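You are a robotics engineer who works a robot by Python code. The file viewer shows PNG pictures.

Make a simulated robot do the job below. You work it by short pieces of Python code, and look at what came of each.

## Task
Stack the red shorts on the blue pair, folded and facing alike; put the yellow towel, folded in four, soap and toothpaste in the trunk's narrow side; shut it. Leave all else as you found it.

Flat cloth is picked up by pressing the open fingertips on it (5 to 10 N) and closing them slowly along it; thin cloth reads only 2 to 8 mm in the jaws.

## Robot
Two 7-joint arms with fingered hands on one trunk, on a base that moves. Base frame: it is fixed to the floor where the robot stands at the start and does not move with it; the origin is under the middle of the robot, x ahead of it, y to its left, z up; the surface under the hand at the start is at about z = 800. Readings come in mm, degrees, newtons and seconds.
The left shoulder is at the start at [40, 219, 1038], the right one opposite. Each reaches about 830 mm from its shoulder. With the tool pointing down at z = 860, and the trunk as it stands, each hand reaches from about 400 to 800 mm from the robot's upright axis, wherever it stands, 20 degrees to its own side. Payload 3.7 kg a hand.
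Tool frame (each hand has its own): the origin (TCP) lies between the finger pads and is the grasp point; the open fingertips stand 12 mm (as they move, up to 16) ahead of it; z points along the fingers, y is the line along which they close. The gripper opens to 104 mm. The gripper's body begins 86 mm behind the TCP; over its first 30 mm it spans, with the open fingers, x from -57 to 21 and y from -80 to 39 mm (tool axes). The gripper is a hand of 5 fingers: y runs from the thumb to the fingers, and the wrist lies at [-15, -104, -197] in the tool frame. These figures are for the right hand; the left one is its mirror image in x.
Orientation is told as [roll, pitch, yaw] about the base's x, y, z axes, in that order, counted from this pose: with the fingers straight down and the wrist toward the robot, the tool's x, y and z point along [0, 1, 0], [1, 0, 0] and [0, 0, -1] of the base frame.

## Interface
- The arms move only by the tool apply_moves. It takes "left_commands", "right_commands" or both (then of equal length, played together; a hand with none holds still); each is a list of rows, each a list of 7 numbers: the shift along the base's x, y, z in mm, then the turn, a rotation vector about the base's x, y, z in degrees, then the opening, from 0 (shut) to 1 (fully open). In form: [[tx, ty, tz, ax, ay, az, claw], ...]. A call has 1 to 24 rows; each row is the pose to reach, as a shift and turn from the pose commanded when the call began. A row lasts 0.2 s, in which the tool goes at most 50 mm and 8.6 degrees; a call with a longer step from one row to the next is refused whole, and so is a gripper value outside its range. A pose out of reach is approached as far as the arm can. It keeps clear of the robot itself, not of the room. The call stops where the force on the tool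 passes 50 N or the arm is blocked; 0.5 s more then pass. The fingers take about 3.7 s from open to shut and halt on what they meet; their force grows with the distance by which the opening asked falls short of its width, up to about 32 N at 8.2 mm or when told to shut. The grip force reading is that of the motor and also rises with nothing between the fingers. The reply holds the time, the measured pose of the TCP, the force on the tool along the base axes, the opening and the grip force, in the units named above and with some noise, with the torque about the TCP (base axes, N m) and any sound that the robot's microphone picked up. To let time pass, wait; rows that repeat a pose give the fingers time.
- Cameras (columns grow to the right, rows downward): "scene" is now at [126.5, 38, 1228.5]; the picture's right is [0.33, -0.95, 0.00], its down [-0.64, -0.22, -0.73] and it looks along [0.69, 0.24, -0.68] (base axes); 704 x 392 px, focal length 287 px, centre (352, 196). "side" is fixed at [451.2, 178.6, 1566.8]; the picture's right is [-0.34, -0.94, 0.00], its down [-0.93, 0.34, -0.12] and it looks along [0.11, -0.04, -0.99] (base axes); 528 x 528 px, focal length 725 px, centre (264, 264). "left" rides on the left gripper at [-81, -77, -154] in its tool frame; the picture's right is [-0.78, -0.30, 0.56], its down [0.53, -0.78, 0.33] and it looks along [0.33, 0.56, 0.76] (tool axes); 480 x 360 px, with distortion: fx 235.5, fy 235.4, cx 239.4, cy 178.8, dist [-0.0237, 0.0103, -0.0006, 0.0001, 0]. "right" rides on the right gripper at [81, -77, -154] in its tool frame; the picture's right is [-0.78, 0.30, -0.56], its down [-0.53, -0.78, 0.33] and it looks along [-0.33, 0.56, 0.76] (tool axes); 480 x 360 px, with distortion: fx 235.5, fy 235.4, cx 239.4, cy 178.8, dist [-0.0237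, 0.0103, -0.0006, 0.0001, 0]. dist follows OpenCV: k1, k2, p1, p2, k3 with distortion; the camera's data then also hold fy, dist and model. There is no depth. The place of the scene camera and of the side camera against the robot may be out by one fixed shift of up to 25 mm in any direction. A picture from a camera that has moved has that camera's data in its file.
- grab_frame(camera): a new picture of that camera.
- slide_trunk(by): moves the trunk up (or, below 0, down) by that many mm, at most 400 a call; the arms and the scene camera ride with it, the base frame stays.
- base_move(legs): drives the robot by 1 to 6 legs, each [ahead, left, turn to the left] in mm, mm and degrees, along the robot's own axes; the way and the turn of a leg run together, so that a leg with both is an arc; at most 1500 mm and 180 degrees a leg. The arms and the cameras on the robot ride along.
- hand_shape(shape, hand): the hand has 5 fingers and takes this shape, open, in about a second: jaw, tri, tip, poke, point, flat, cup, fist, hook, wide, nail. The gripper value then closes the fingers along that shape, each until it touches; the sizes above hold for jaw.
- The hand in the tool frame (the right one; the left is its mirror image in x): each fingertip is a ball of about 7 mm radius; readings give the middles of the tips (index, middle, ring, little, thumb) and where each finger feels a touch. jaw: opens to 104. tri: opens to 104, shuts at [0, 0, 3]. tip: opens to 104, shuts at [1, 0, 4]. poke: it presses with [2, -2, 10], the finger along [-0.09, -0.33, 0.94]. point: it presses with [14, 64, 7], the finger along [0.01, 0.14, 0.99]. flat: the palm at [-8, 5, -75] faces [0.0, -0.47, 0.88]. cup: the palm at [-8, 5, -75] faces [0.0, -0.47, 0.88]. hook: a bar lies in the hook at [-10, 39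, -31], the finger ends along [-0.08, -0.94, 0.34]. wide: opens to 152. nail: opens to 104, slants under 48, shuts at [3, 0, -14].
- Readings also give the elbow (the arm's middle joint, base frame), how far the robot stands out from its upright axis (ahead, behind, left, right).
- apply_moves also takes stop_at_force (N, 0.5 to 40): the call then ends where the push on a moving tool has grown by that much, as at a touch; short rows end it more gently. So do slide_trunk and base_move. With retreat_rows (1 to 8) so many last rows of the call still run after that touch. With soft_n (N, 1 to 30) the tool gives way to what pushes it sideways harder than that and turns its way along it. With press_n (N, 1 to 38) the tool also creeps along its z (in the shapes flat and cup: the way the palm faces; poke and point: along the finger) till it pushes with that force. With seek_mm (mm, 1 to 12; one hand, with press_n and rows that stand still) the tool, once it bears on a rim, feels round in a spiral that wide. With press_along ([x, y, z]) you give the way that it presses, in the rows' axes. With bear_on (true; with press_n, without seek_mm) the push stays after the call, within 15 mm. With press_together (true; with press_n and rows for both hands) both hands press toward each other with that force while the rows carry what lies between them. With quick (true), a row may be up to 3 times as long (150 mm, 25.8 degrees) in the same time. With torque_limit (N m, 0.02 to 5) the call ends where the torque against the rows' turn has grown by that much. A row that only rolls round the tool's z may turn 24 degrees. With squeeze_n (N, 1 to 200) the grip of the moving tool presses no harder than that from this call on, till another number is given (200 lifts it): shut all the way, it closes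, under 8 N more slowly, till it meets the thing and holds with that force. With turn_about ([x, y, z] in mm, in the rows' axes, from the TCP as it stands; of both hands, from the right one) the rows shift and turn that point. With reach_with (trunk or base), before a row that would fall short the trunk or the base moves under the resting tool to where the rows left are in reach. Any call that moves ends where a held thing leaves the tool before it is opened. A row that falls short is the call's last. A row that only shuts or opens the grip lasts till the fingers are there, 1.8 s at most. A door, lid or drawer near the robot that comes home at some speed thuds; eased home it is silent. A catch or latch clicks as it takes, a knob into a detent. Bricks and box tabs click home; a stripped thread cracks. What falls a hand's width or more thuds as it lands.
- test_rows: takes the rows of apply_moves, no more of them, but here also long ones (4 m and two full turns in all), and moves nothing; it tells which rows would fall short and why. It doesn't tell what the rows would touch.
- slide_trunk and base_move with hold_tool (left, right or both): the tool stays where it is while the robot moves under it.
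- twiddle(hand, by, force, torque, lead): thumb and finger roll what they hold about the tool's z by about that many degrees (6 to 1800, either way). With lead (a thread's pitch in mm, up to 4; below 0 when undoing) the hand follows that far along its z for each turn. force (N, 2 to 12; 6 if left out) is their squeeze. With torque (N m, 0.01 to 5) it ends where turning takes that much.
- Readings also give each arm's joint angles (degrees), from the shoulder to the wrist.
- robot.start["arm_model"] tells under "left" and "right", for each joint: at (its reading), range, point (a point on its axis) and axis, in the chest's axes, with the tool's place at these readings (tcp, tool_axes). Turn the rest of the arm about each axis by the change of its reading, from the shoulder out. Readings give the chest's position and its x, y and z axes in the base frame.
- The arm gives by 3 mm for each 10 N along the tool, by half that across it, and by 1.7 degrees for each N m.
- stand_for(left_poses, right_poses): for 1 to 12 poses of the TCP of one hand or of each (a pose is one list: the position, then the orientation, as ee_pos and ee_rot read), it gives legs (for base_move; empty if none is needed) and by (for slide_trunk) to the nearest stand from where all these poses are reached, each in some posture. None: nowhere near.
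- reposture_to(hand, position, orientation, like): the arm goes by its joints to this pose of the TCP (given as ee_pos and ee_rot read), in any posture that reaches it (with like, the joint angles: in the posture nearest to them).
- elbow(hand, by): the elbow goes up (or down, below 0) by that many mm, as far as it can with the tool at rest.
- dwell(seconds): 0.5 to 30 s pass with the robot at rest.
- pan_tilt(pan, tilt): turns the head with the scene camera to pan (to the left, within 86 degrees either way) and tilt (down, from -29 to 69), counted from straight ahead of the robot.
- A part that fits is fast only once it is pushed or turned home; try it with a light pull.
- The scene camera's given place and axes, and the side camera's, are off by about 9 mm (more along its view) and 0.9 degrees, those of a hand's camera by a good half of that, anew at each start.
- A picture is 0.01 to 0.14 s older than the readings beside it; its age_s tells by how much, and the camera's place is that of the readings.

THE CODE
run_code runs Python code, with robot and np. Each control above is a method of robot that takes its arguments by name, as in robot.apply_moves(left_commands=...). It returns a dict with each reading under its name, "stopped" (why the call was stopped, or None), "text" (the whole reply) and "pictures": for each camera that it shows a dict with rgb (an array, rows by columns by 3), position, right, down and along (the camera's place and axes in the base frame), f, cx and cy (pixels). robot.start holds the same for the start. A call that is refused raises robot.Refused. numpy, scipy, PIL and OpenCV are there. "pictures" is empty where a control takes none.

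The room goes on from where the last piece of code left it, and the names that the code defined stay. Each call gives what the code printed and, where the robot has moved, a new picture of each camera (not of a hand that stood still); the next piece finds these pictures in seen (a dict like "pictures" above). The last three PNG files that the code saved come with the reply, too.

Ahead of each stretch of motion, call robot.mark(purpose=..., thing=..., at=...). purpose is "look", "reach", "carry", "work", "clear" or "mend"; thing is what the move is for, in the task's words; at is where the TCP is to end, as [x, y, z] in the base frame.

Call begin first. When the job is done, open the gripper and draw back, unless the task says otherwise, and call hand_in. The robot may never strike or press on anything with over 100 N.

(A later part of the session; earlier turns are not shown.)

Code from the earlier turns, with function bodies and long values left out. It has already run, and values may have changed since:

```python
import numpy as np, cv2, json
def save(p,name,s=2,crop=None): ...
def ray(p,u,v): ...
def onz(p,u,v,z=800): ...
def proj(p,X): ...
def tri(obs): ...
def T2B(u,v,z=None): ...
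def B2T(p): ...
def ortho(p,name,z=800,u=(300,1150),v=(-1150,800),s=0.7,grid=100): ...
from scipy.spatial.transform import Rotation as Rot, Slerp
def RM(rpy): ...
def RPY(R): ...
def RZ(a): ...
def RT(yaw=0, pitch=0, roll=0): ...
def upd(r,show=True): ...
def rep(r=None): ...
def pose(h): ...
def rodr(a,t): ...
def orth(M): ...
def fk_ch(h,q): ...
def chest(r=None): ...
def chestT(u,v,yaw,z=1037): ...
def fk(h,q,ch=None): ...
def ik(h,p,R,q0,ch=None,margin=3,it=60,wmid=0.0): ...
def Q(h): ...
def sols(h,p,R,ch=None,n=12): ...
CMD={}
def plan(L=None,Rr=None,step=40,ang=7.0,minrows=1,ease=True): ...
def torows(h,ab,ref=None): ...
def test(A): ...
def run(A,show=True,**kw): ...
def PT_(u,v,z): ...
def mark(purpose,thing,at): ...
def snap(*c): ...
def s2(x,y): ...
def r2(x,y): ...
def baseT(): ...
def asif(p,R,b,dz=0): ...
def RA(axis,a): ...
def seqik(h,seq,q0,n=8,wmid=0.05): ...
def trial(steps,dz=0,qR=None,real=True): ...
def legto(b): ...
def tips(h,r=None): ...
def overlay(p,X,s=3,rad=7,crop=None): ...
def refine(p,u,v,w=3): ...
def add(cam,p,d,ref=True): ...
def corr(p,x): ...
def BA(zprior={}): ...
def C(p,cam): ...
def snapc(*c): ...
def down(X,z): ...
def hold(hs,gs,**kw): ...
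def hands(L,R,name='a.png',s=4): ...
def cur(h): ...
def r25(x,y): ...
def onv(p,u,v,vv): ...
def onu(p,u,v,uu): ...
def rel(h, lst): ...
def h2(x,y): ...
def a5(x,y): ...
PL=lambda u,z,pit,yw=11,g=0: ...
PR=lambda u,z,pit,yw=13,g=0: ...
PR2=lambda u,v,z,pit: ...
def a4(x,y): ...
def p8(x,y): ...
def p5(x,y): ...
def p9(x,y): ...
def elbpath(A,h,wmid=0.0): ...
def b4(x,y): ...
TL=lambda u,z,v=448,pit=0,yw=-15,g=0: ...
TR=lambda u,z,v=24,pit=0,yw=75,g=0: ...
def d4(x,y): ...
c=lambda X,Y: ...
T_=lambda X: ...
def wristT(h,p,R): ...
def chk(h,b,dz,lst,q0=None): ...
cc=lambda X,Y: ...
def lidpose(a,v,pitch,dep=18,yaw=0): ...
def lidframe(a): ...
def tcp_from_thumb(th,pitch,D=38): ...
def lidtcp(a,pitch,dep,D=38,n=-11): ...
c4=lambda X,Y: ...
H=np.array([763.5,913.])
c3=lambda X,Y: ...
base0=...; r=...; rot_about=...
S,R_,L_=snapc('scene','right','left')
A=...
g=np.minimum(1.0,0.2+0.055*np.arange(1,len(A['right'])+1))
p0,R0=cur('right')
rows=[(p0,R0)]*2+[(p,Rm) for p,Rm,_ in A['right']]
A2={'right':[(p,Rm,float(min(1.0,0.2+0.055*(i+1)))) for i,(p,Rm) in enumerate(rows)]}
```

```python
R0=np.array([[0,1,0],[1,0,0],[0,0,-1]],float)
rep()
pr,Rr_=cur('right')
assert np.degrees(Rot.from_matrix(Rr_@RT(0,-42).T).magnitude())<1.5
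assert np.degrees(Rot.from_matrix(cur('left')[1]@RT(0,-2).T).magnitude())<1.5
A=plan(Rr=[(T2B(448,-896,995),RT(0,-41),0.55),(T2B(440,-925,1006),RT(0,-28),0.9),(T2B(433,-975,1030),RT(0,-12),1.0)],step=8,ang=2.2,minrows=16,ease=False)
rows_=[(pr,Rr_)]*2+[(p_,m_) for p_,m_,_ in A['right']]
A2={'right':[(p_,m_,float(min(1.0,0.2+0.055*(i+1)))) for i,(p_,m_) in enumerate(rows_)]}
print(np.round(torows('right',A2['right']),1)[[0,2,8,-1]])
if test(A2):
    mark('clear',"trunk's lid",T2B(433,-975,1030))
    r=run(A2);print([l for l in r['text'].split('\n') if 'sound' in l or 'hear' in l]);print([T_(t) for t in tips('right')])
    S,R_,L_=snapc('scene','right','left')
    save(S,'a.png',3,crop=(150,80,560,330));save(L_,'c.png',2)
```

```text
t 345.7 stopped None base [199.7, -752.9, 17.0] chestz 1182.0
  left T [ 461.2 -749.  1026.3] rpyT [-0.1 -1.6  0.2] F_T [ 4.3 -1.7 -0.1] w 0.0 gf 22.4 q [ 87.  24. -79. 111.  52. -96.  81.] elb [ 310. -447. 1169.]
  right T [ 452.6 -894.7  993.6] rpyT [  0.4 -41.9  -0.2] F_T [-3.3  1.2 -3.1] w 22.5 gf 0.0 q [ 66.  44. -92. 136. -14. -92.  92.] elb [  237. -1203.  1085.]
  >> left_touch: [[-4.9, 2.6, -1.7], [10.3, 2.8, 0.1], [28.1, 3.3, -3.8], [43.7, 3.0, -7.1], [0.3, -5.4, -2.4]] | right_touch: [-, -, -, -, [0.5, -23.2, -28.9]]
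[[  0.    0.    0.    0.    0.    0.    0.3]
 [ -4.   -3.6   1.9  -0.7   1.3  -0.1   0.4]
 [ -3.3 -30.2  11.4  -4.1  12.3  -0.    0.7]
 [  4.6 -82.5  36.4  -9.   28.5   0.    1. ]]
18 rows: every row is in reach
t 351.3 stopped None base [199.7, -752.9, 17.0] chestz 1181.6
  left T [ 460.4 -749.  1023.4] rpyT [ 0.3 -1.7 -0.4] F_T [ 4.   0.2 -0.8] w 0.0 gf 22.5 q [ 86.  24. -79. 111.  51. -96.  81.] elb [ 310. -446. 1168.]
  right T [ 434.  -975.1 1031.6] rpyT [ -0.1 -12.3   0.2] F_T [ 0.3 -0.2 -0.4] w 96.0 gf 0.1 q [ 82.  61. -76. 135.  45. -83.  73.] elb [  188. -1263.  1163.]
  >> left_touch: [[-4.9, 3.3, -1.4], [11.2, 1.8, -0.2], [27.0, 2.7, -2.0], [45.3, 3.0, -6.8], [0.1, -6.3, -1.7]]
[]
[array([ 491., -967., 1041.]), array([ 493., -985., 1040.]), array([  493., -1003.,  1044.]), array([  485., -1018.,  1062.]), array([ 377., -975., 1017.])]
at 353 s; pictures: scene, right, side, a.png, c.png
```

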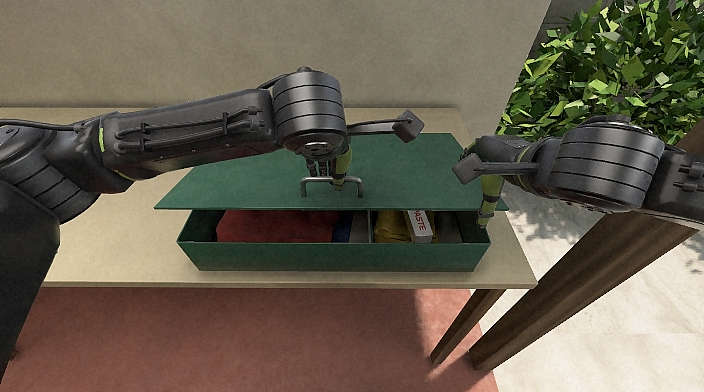

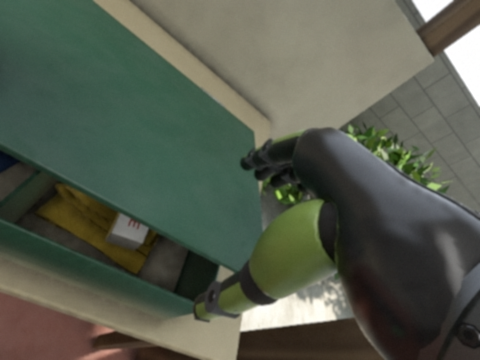

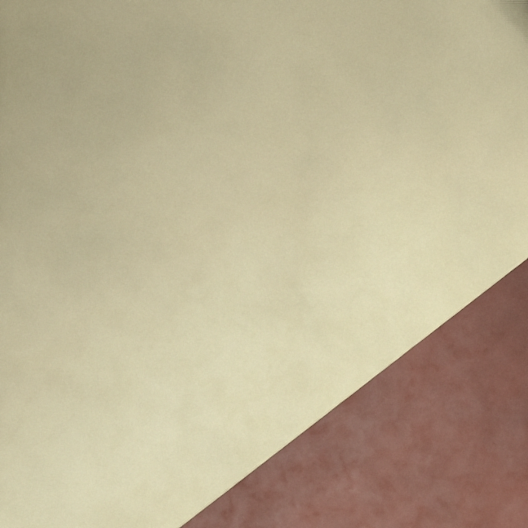

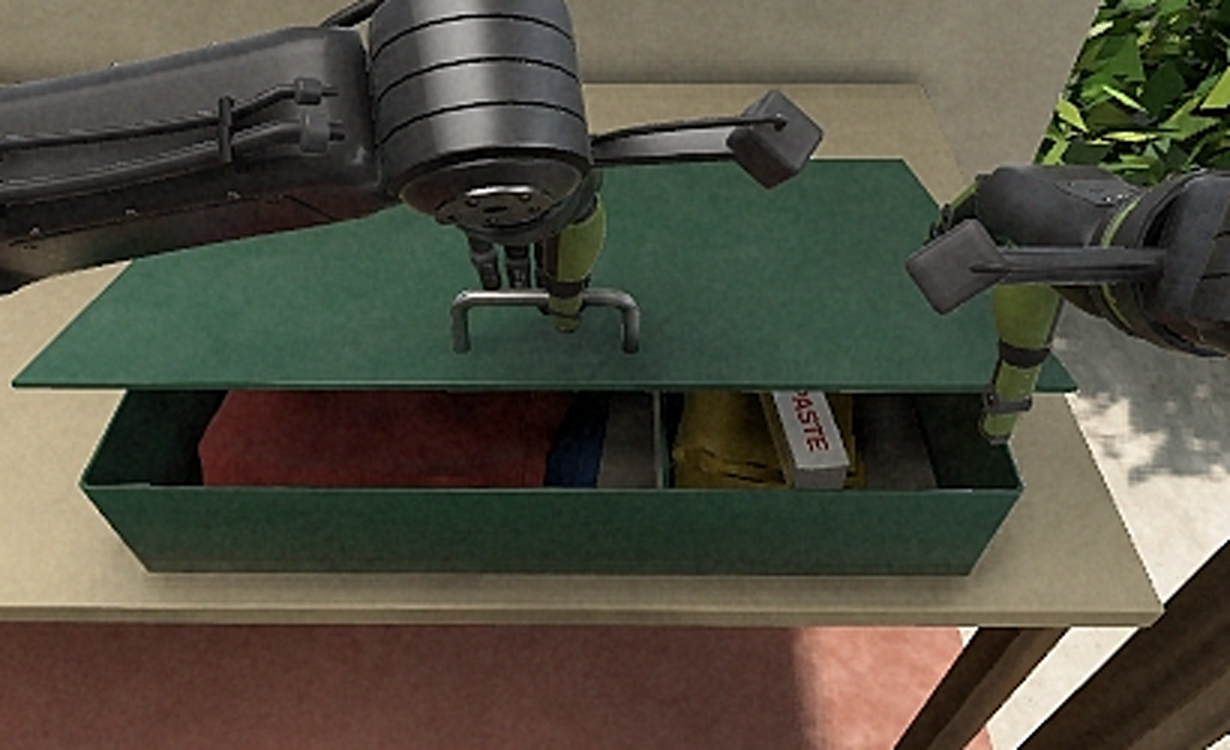

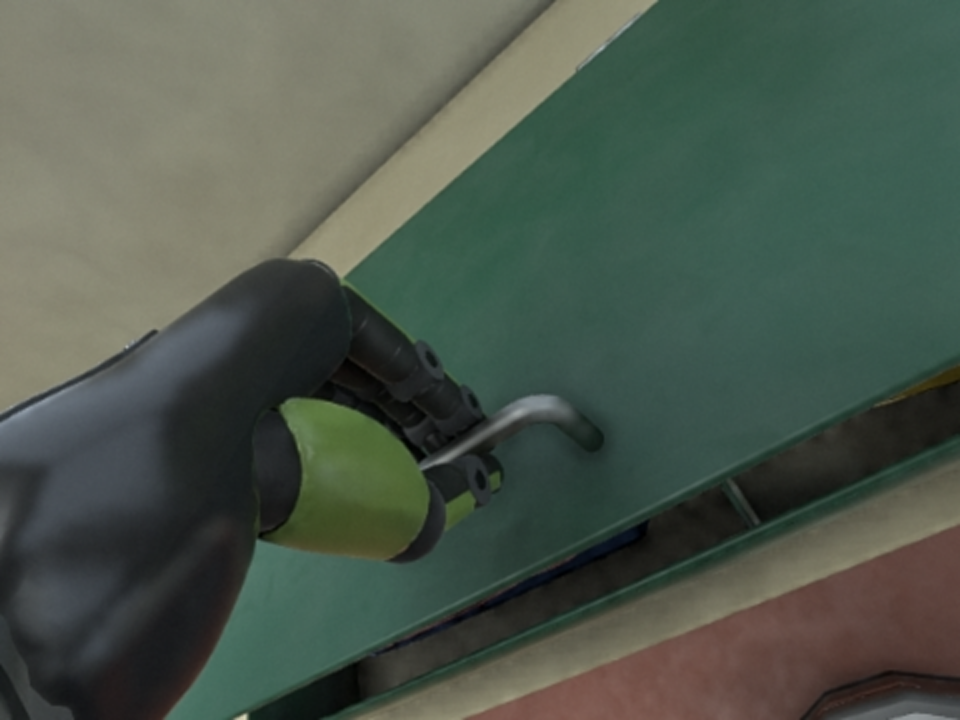

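```python
def rot_about(t,da):
    d_=t[[0,2]]-H;c_,s_=np.cos(np.radians(da)),np.sin(np.radians(da))
    d_=np.array([c_*d_[0]-s_*d_[1],s_*d_[0]+c_*d_[1]]);return np.array([H[0]+d_[0],t[1],H[1]+d_[1]])
base0=np.array([461.5,-749,1023.2])
Lw=[(T2B(*rot_about(base0,da)),RT(0,-1.7-da),0.0) for da in (4,8,11.5)]
print([B2T(w[0]).round(1) for w in Lw])
A=plan(L=Lw,step=9,ang=2)
if test(A):
    mark('work',"trunk's lid",T2B(*rot_about(base0,14.1)))
    r=run(A);print([l for l in r['text'].split('\n') if 'sound' in l or 'hear' in l])
    if not r['stopped'] and np.linalg.norm(r['left_force'])<12:
        A=plan(L=[(T2B(*rot_about(base0,16.0)),RT(0,-16.5),0.0)],step=2.0,ang=2,ease=False)
        r=run(A,stop_at_force=7);print([l for l in r['text'].split('\n') if 'sound' in l or 'hear' in l])
S,R_,L_=snapc('scene','right','left')
save(S,'a.png',3,crop=(150,80,560,330));save(R_,'b.png',2);save(L_,'c.png',2)
```

```text
[array([ 454.5, -749. , 1001.9]), array([ 449.1, -749. ,  980.1]), array([ 445.6, -749. ,  960.8])]
9 rows: every row is in reach
t 357.7 stopped None base [199.7, -753.0, 17.0] chestz 1181.6
  left T [ 446.2 -749.8  961.9] rpyT [  0.4 -13.2  -0.6] F_T [ 5.2 -2.2  0. ] w 0.0 gf 21.1 q [ 79.  25. -89. 121.  29. -95.  91.] elb [ 302. -440. 1125.]
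  right T [ 434.  -975.4 1031.6] rpyT [ -0.1 -12.3   0.2] F_T [-0.2 -0.6 -0.4] w 96.0 gf 0.0 q [ 82.  61. -76. 135.  45. -83.  73.] elb [  188. -1263.  1163.]
  >> left_touch: [[-4.0, 2.8, -2.1], [10.5, 0.2, 0.4], [27.2, 1.6, -2.0], [46.4, 2.3, -5.7], [-0.2, -6.9, -1.5]]
[]
t 361.1 stopped stopped in row 13 (left hand): the force on the tool changed by as much as was asked; the commanded pose now lies on the row's line, as far along as the tool got base [199.6, -752.9, 17.0] chestz 1180.6
  left T [ 444.6 -749.2  948.6] rpyT [  0.2 -16.3  -0.3] F_T [ 3.6 -0.3 -0.1] w 0.0 gf 22.6 q [ 78.  25. -92. 122.  23. -95.  94.] elb [ 300. -439. 1117.]
  right T [ 433.8 -975.2 1031.6] rpyT [ -0.1 -12.3   0.2] F_T [-0.5 -0.3 -0.6] w 96.0 gf 0.2 q [ 82.  60. -76. 135.  45. -83.  73.] elb [  188. -1262.  1162.]
  >> left_touch: [[-6.1, 3.7, -2.7], [10.5, 1.2, -1.5], [28.3, 2.5, -3.9], [44.9, 2.0, -6.5], [0.2, -6.1, -2.2]]
[]
at 363 s; pictures: scene, left, side, a.png, b.png, c.png
```

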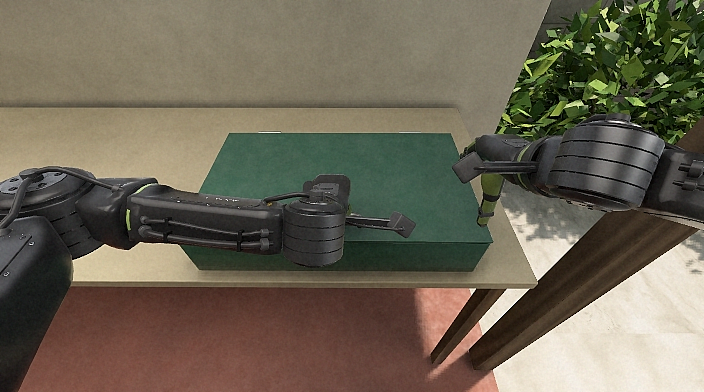

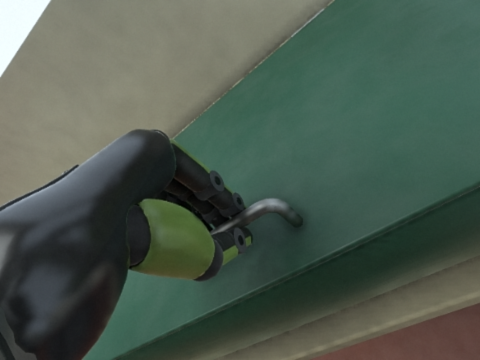

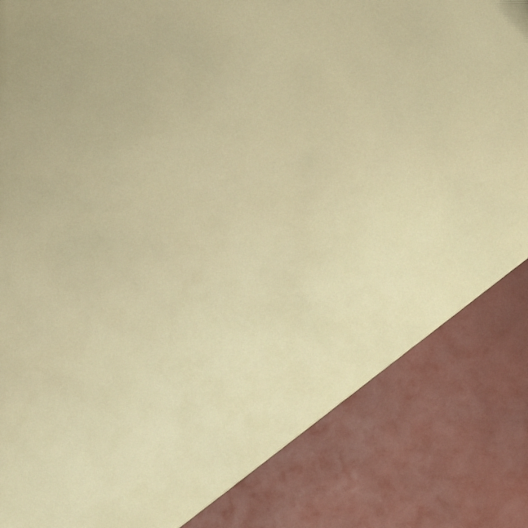

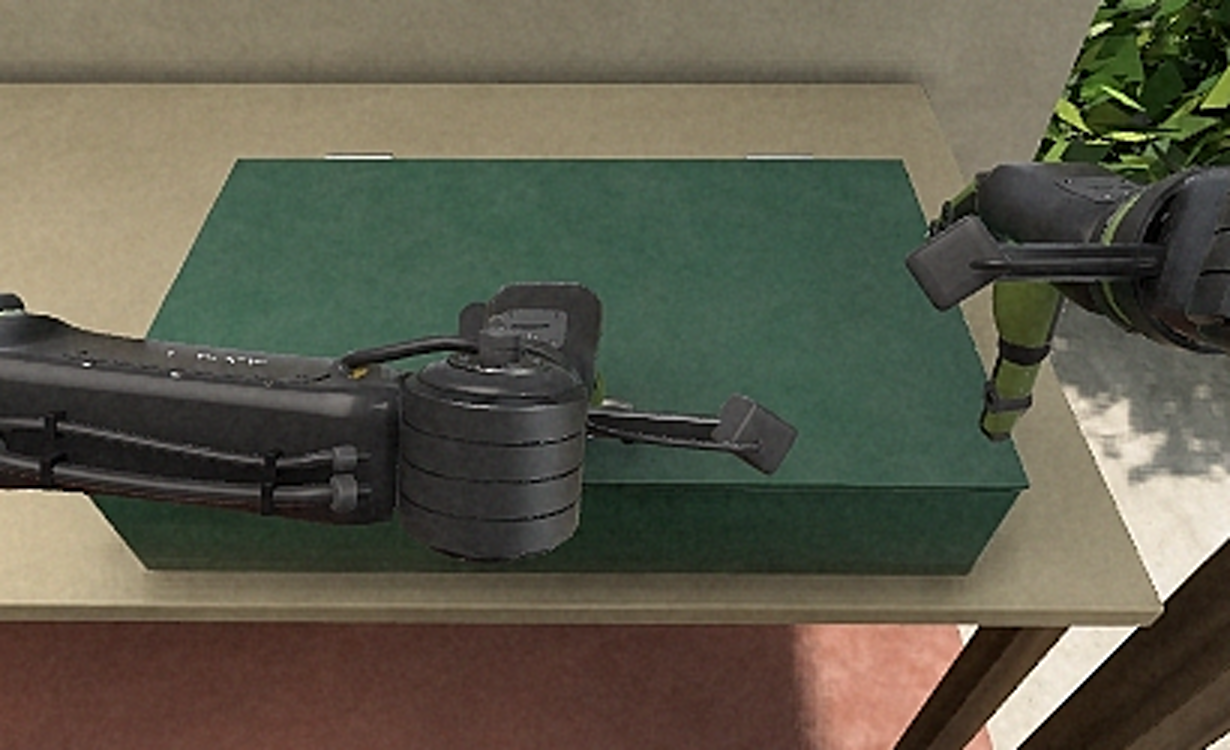

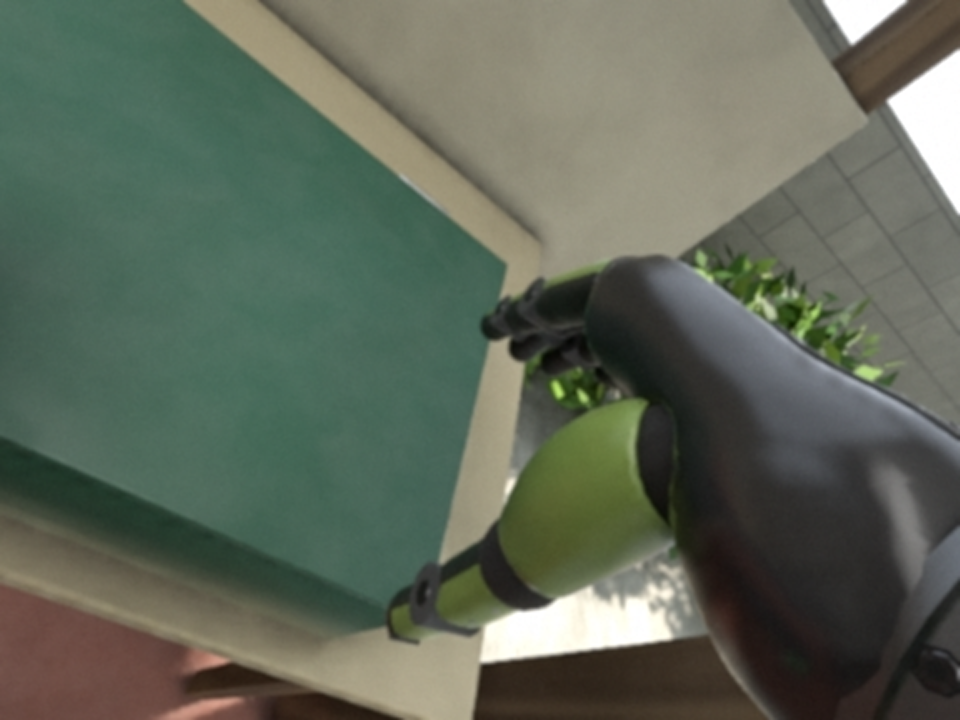

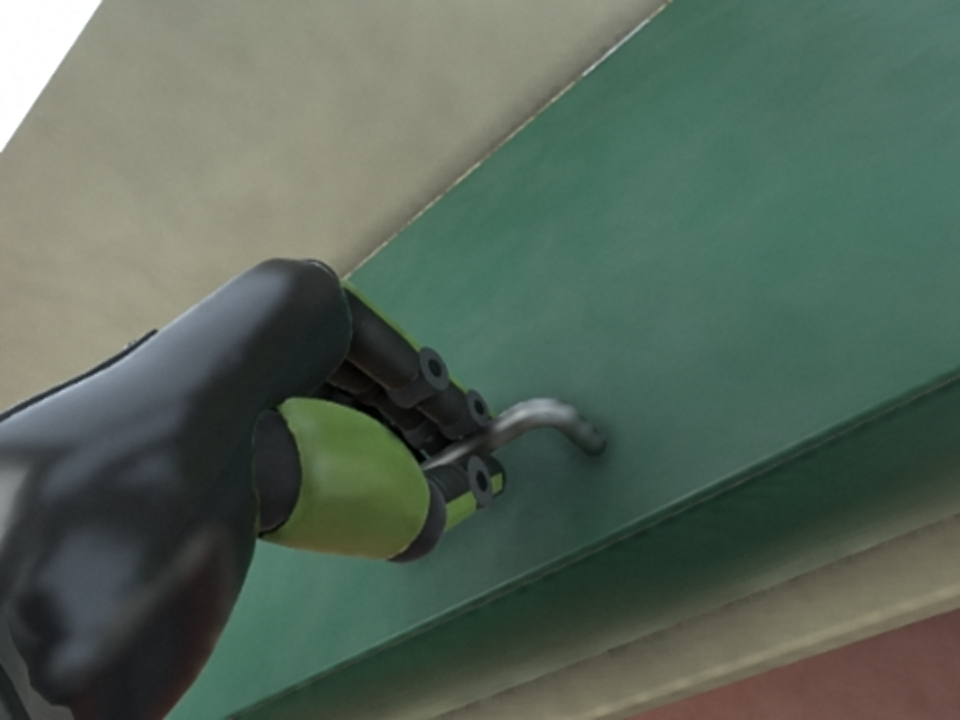

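```python
mark('clear',"trunk's lid handle",T2B(410,-560,1075))
CMD.pop('left',None)
hold(['left'],[0.4])
Lw=[(T2B(440,-748,985),RT(0,-15),0.55),(T2B(425,-690,1050),RT(-6,-12),0.8),(T2B(410,-560,1075),RT(-15,-10),1.0)]
Rr=[(T2B(433,-977,1040),RT(0,-11),1.0),(T2B(428,-982,1062),RT(0,-8),1.0),(T2B(420,-988,1085),RT(0,-5),1.0)]
A=plan(L=Lw,Rr=Rr,step=25,ang=4,minrows=12)
print(elbpath(A,'right')[0][[0,-1]],elbpath(A,'right')[1],elbpath(A,'left')[0][[0,-1]],elbpath(A,'left')[1])
if test(A):
    r=run(A);print([l for l in r['text'].split('\n') if 'sound' in l or 'hear' in l])
S,R_,L_=snapc('scene','right','left')
save(S,'a.png',3,crop=(150,80,560,330));save(R_,'b.png',2);save(L_,'c.png',2)
```

```text
[[  192. -1264.  1162.   291.  -991.  1206.     0.]
 [  193. -1263.  1189.   299. -1003.  1272.     0.]] [ 91.  60. -70. 129.  64. -90.  66.] [[ 302. -441. 1122.  287. -734. 1121.    0.]
 [ 132. -266. 1184.  281. -510. 1251.    0.]] [ 88.  71. -71. 133.  66. -70.  50.]
12 rows: every row is in reach
t 369.8 stopped None base [199.7, -753.0, 17.0] chestz 1181.2
  left T [ 410.4 -559.4 1074.9] rpyT [  0.  -10.  -15.1] F_T [-0.1  0.2  0. ] w 96.9 gf 0.2 q [ 87.  71. -70. 133.  66. -71.  50.] elb [ 134. -264. 1182.]
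  right T [ 419.9 -987.3 1085.3] rpyT [ 0.1 -5.2 -0.2] F_T [-0.  -0.1 -1. ] w 96.0 gf 0.1 q [ 90.  60. -69. 130.  64. -90.  66.] elb [  189. -1263.  1189.]
[]
at 371 s; pictures: scene, right, left, side, a.png, b.png, c.png
```

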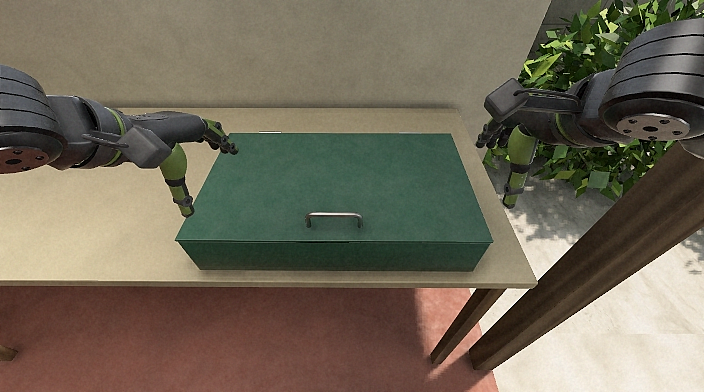

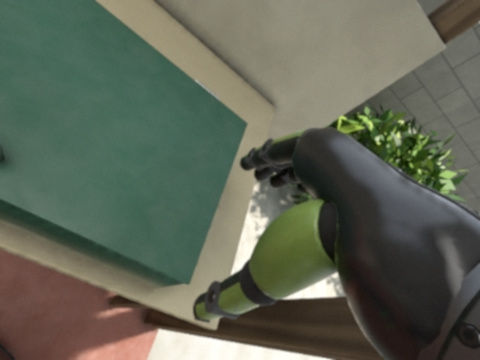

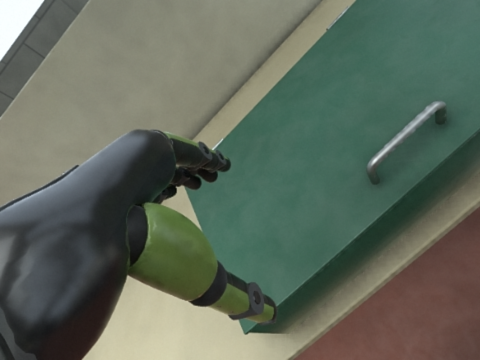

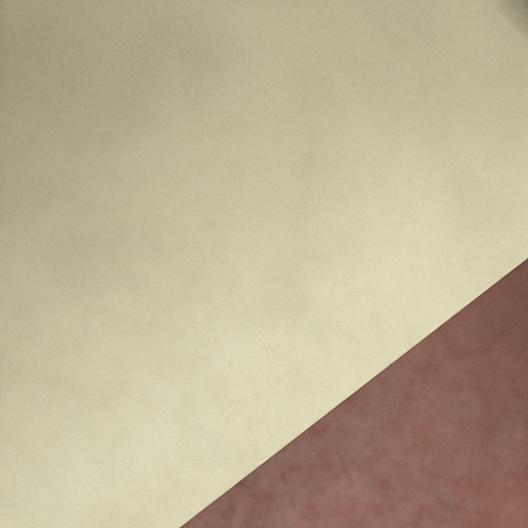

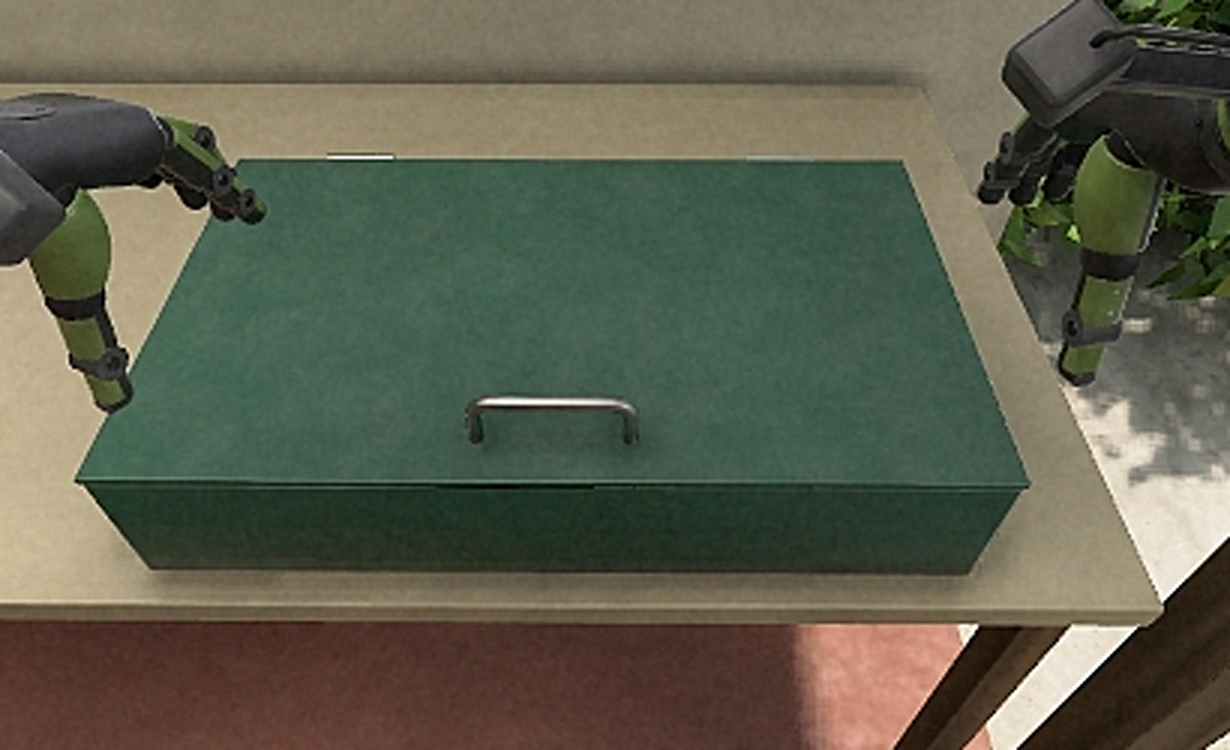

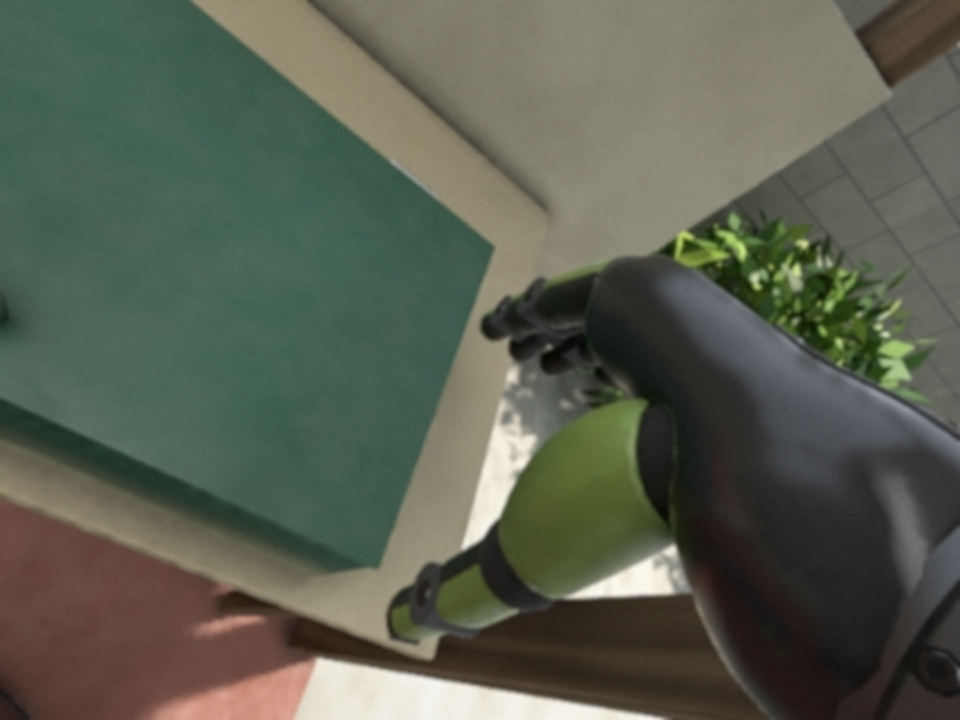

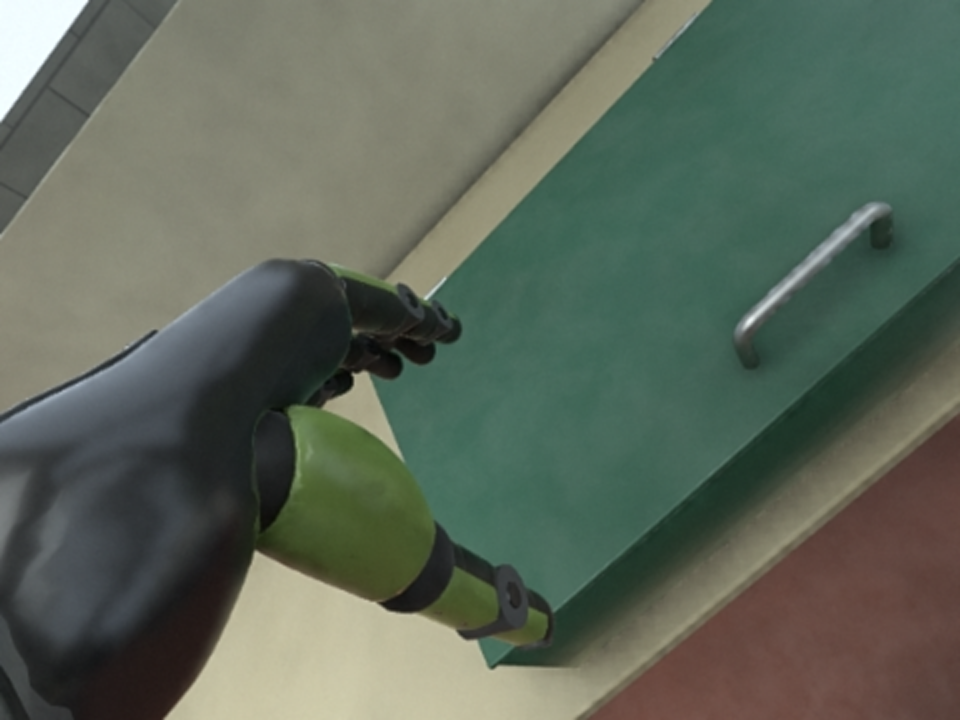

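```python
for nm,obs in {'front-left':[(S,*c3(76,480)),(L_,*h2(491,666))],'front-right':[(S,*c3(1029,485)),(R_,*h2(379,566))],'back-right':[(S,*c3(902,161)),(R_,*h2(494,246))]}.items():
    X,e=tri(obs);print(nm,T_(X),e)
print('trunk foot',T_(onz(S,*c3(150,569),801)),T_(onz(S,*c3(969,574),801)))
S=snapc('scene')[0] if isinstance(snapc('scene'),list) else snapc('scene')
save(S,'a.png',10,crop=(400,215,510,280))
```

```text
front-left [ 411. -439.  910.] [2.5, 3.4]
front-right [  414. -1039.   913.] [0.2, 0.3]
back-right [  747. -1031.   926.] [0.4, 0.5]
trunk foot [ 411. -448.  801.] [  415. -1036.   801.]
at 374 s; pictures: a.png
```

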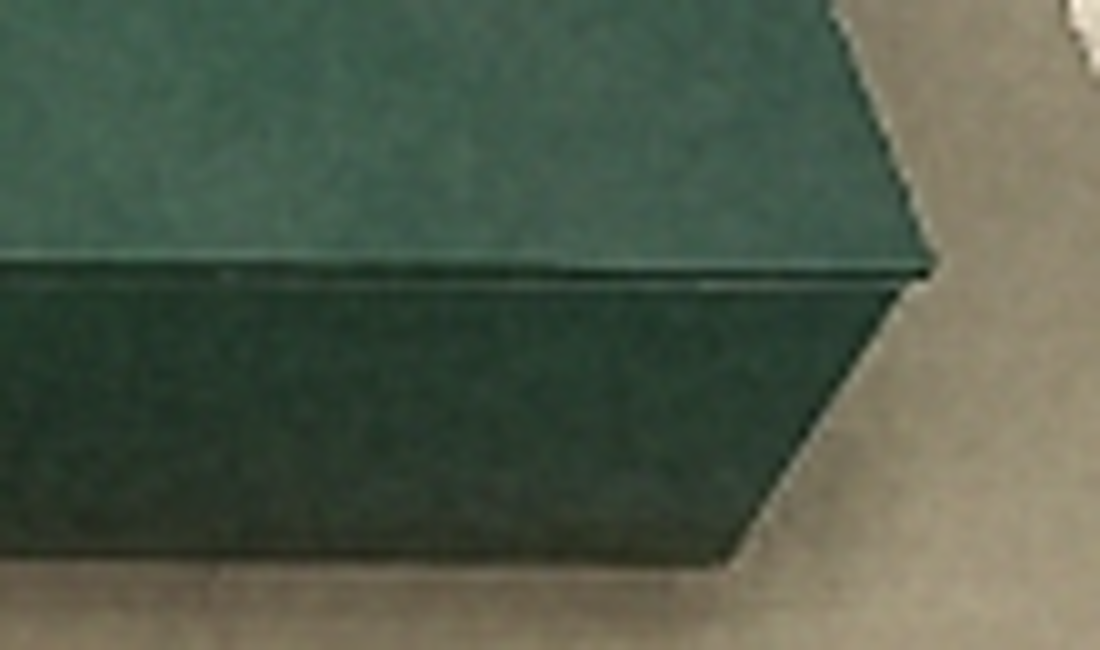

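Request:
hand_in()

```text
Handed in.
```

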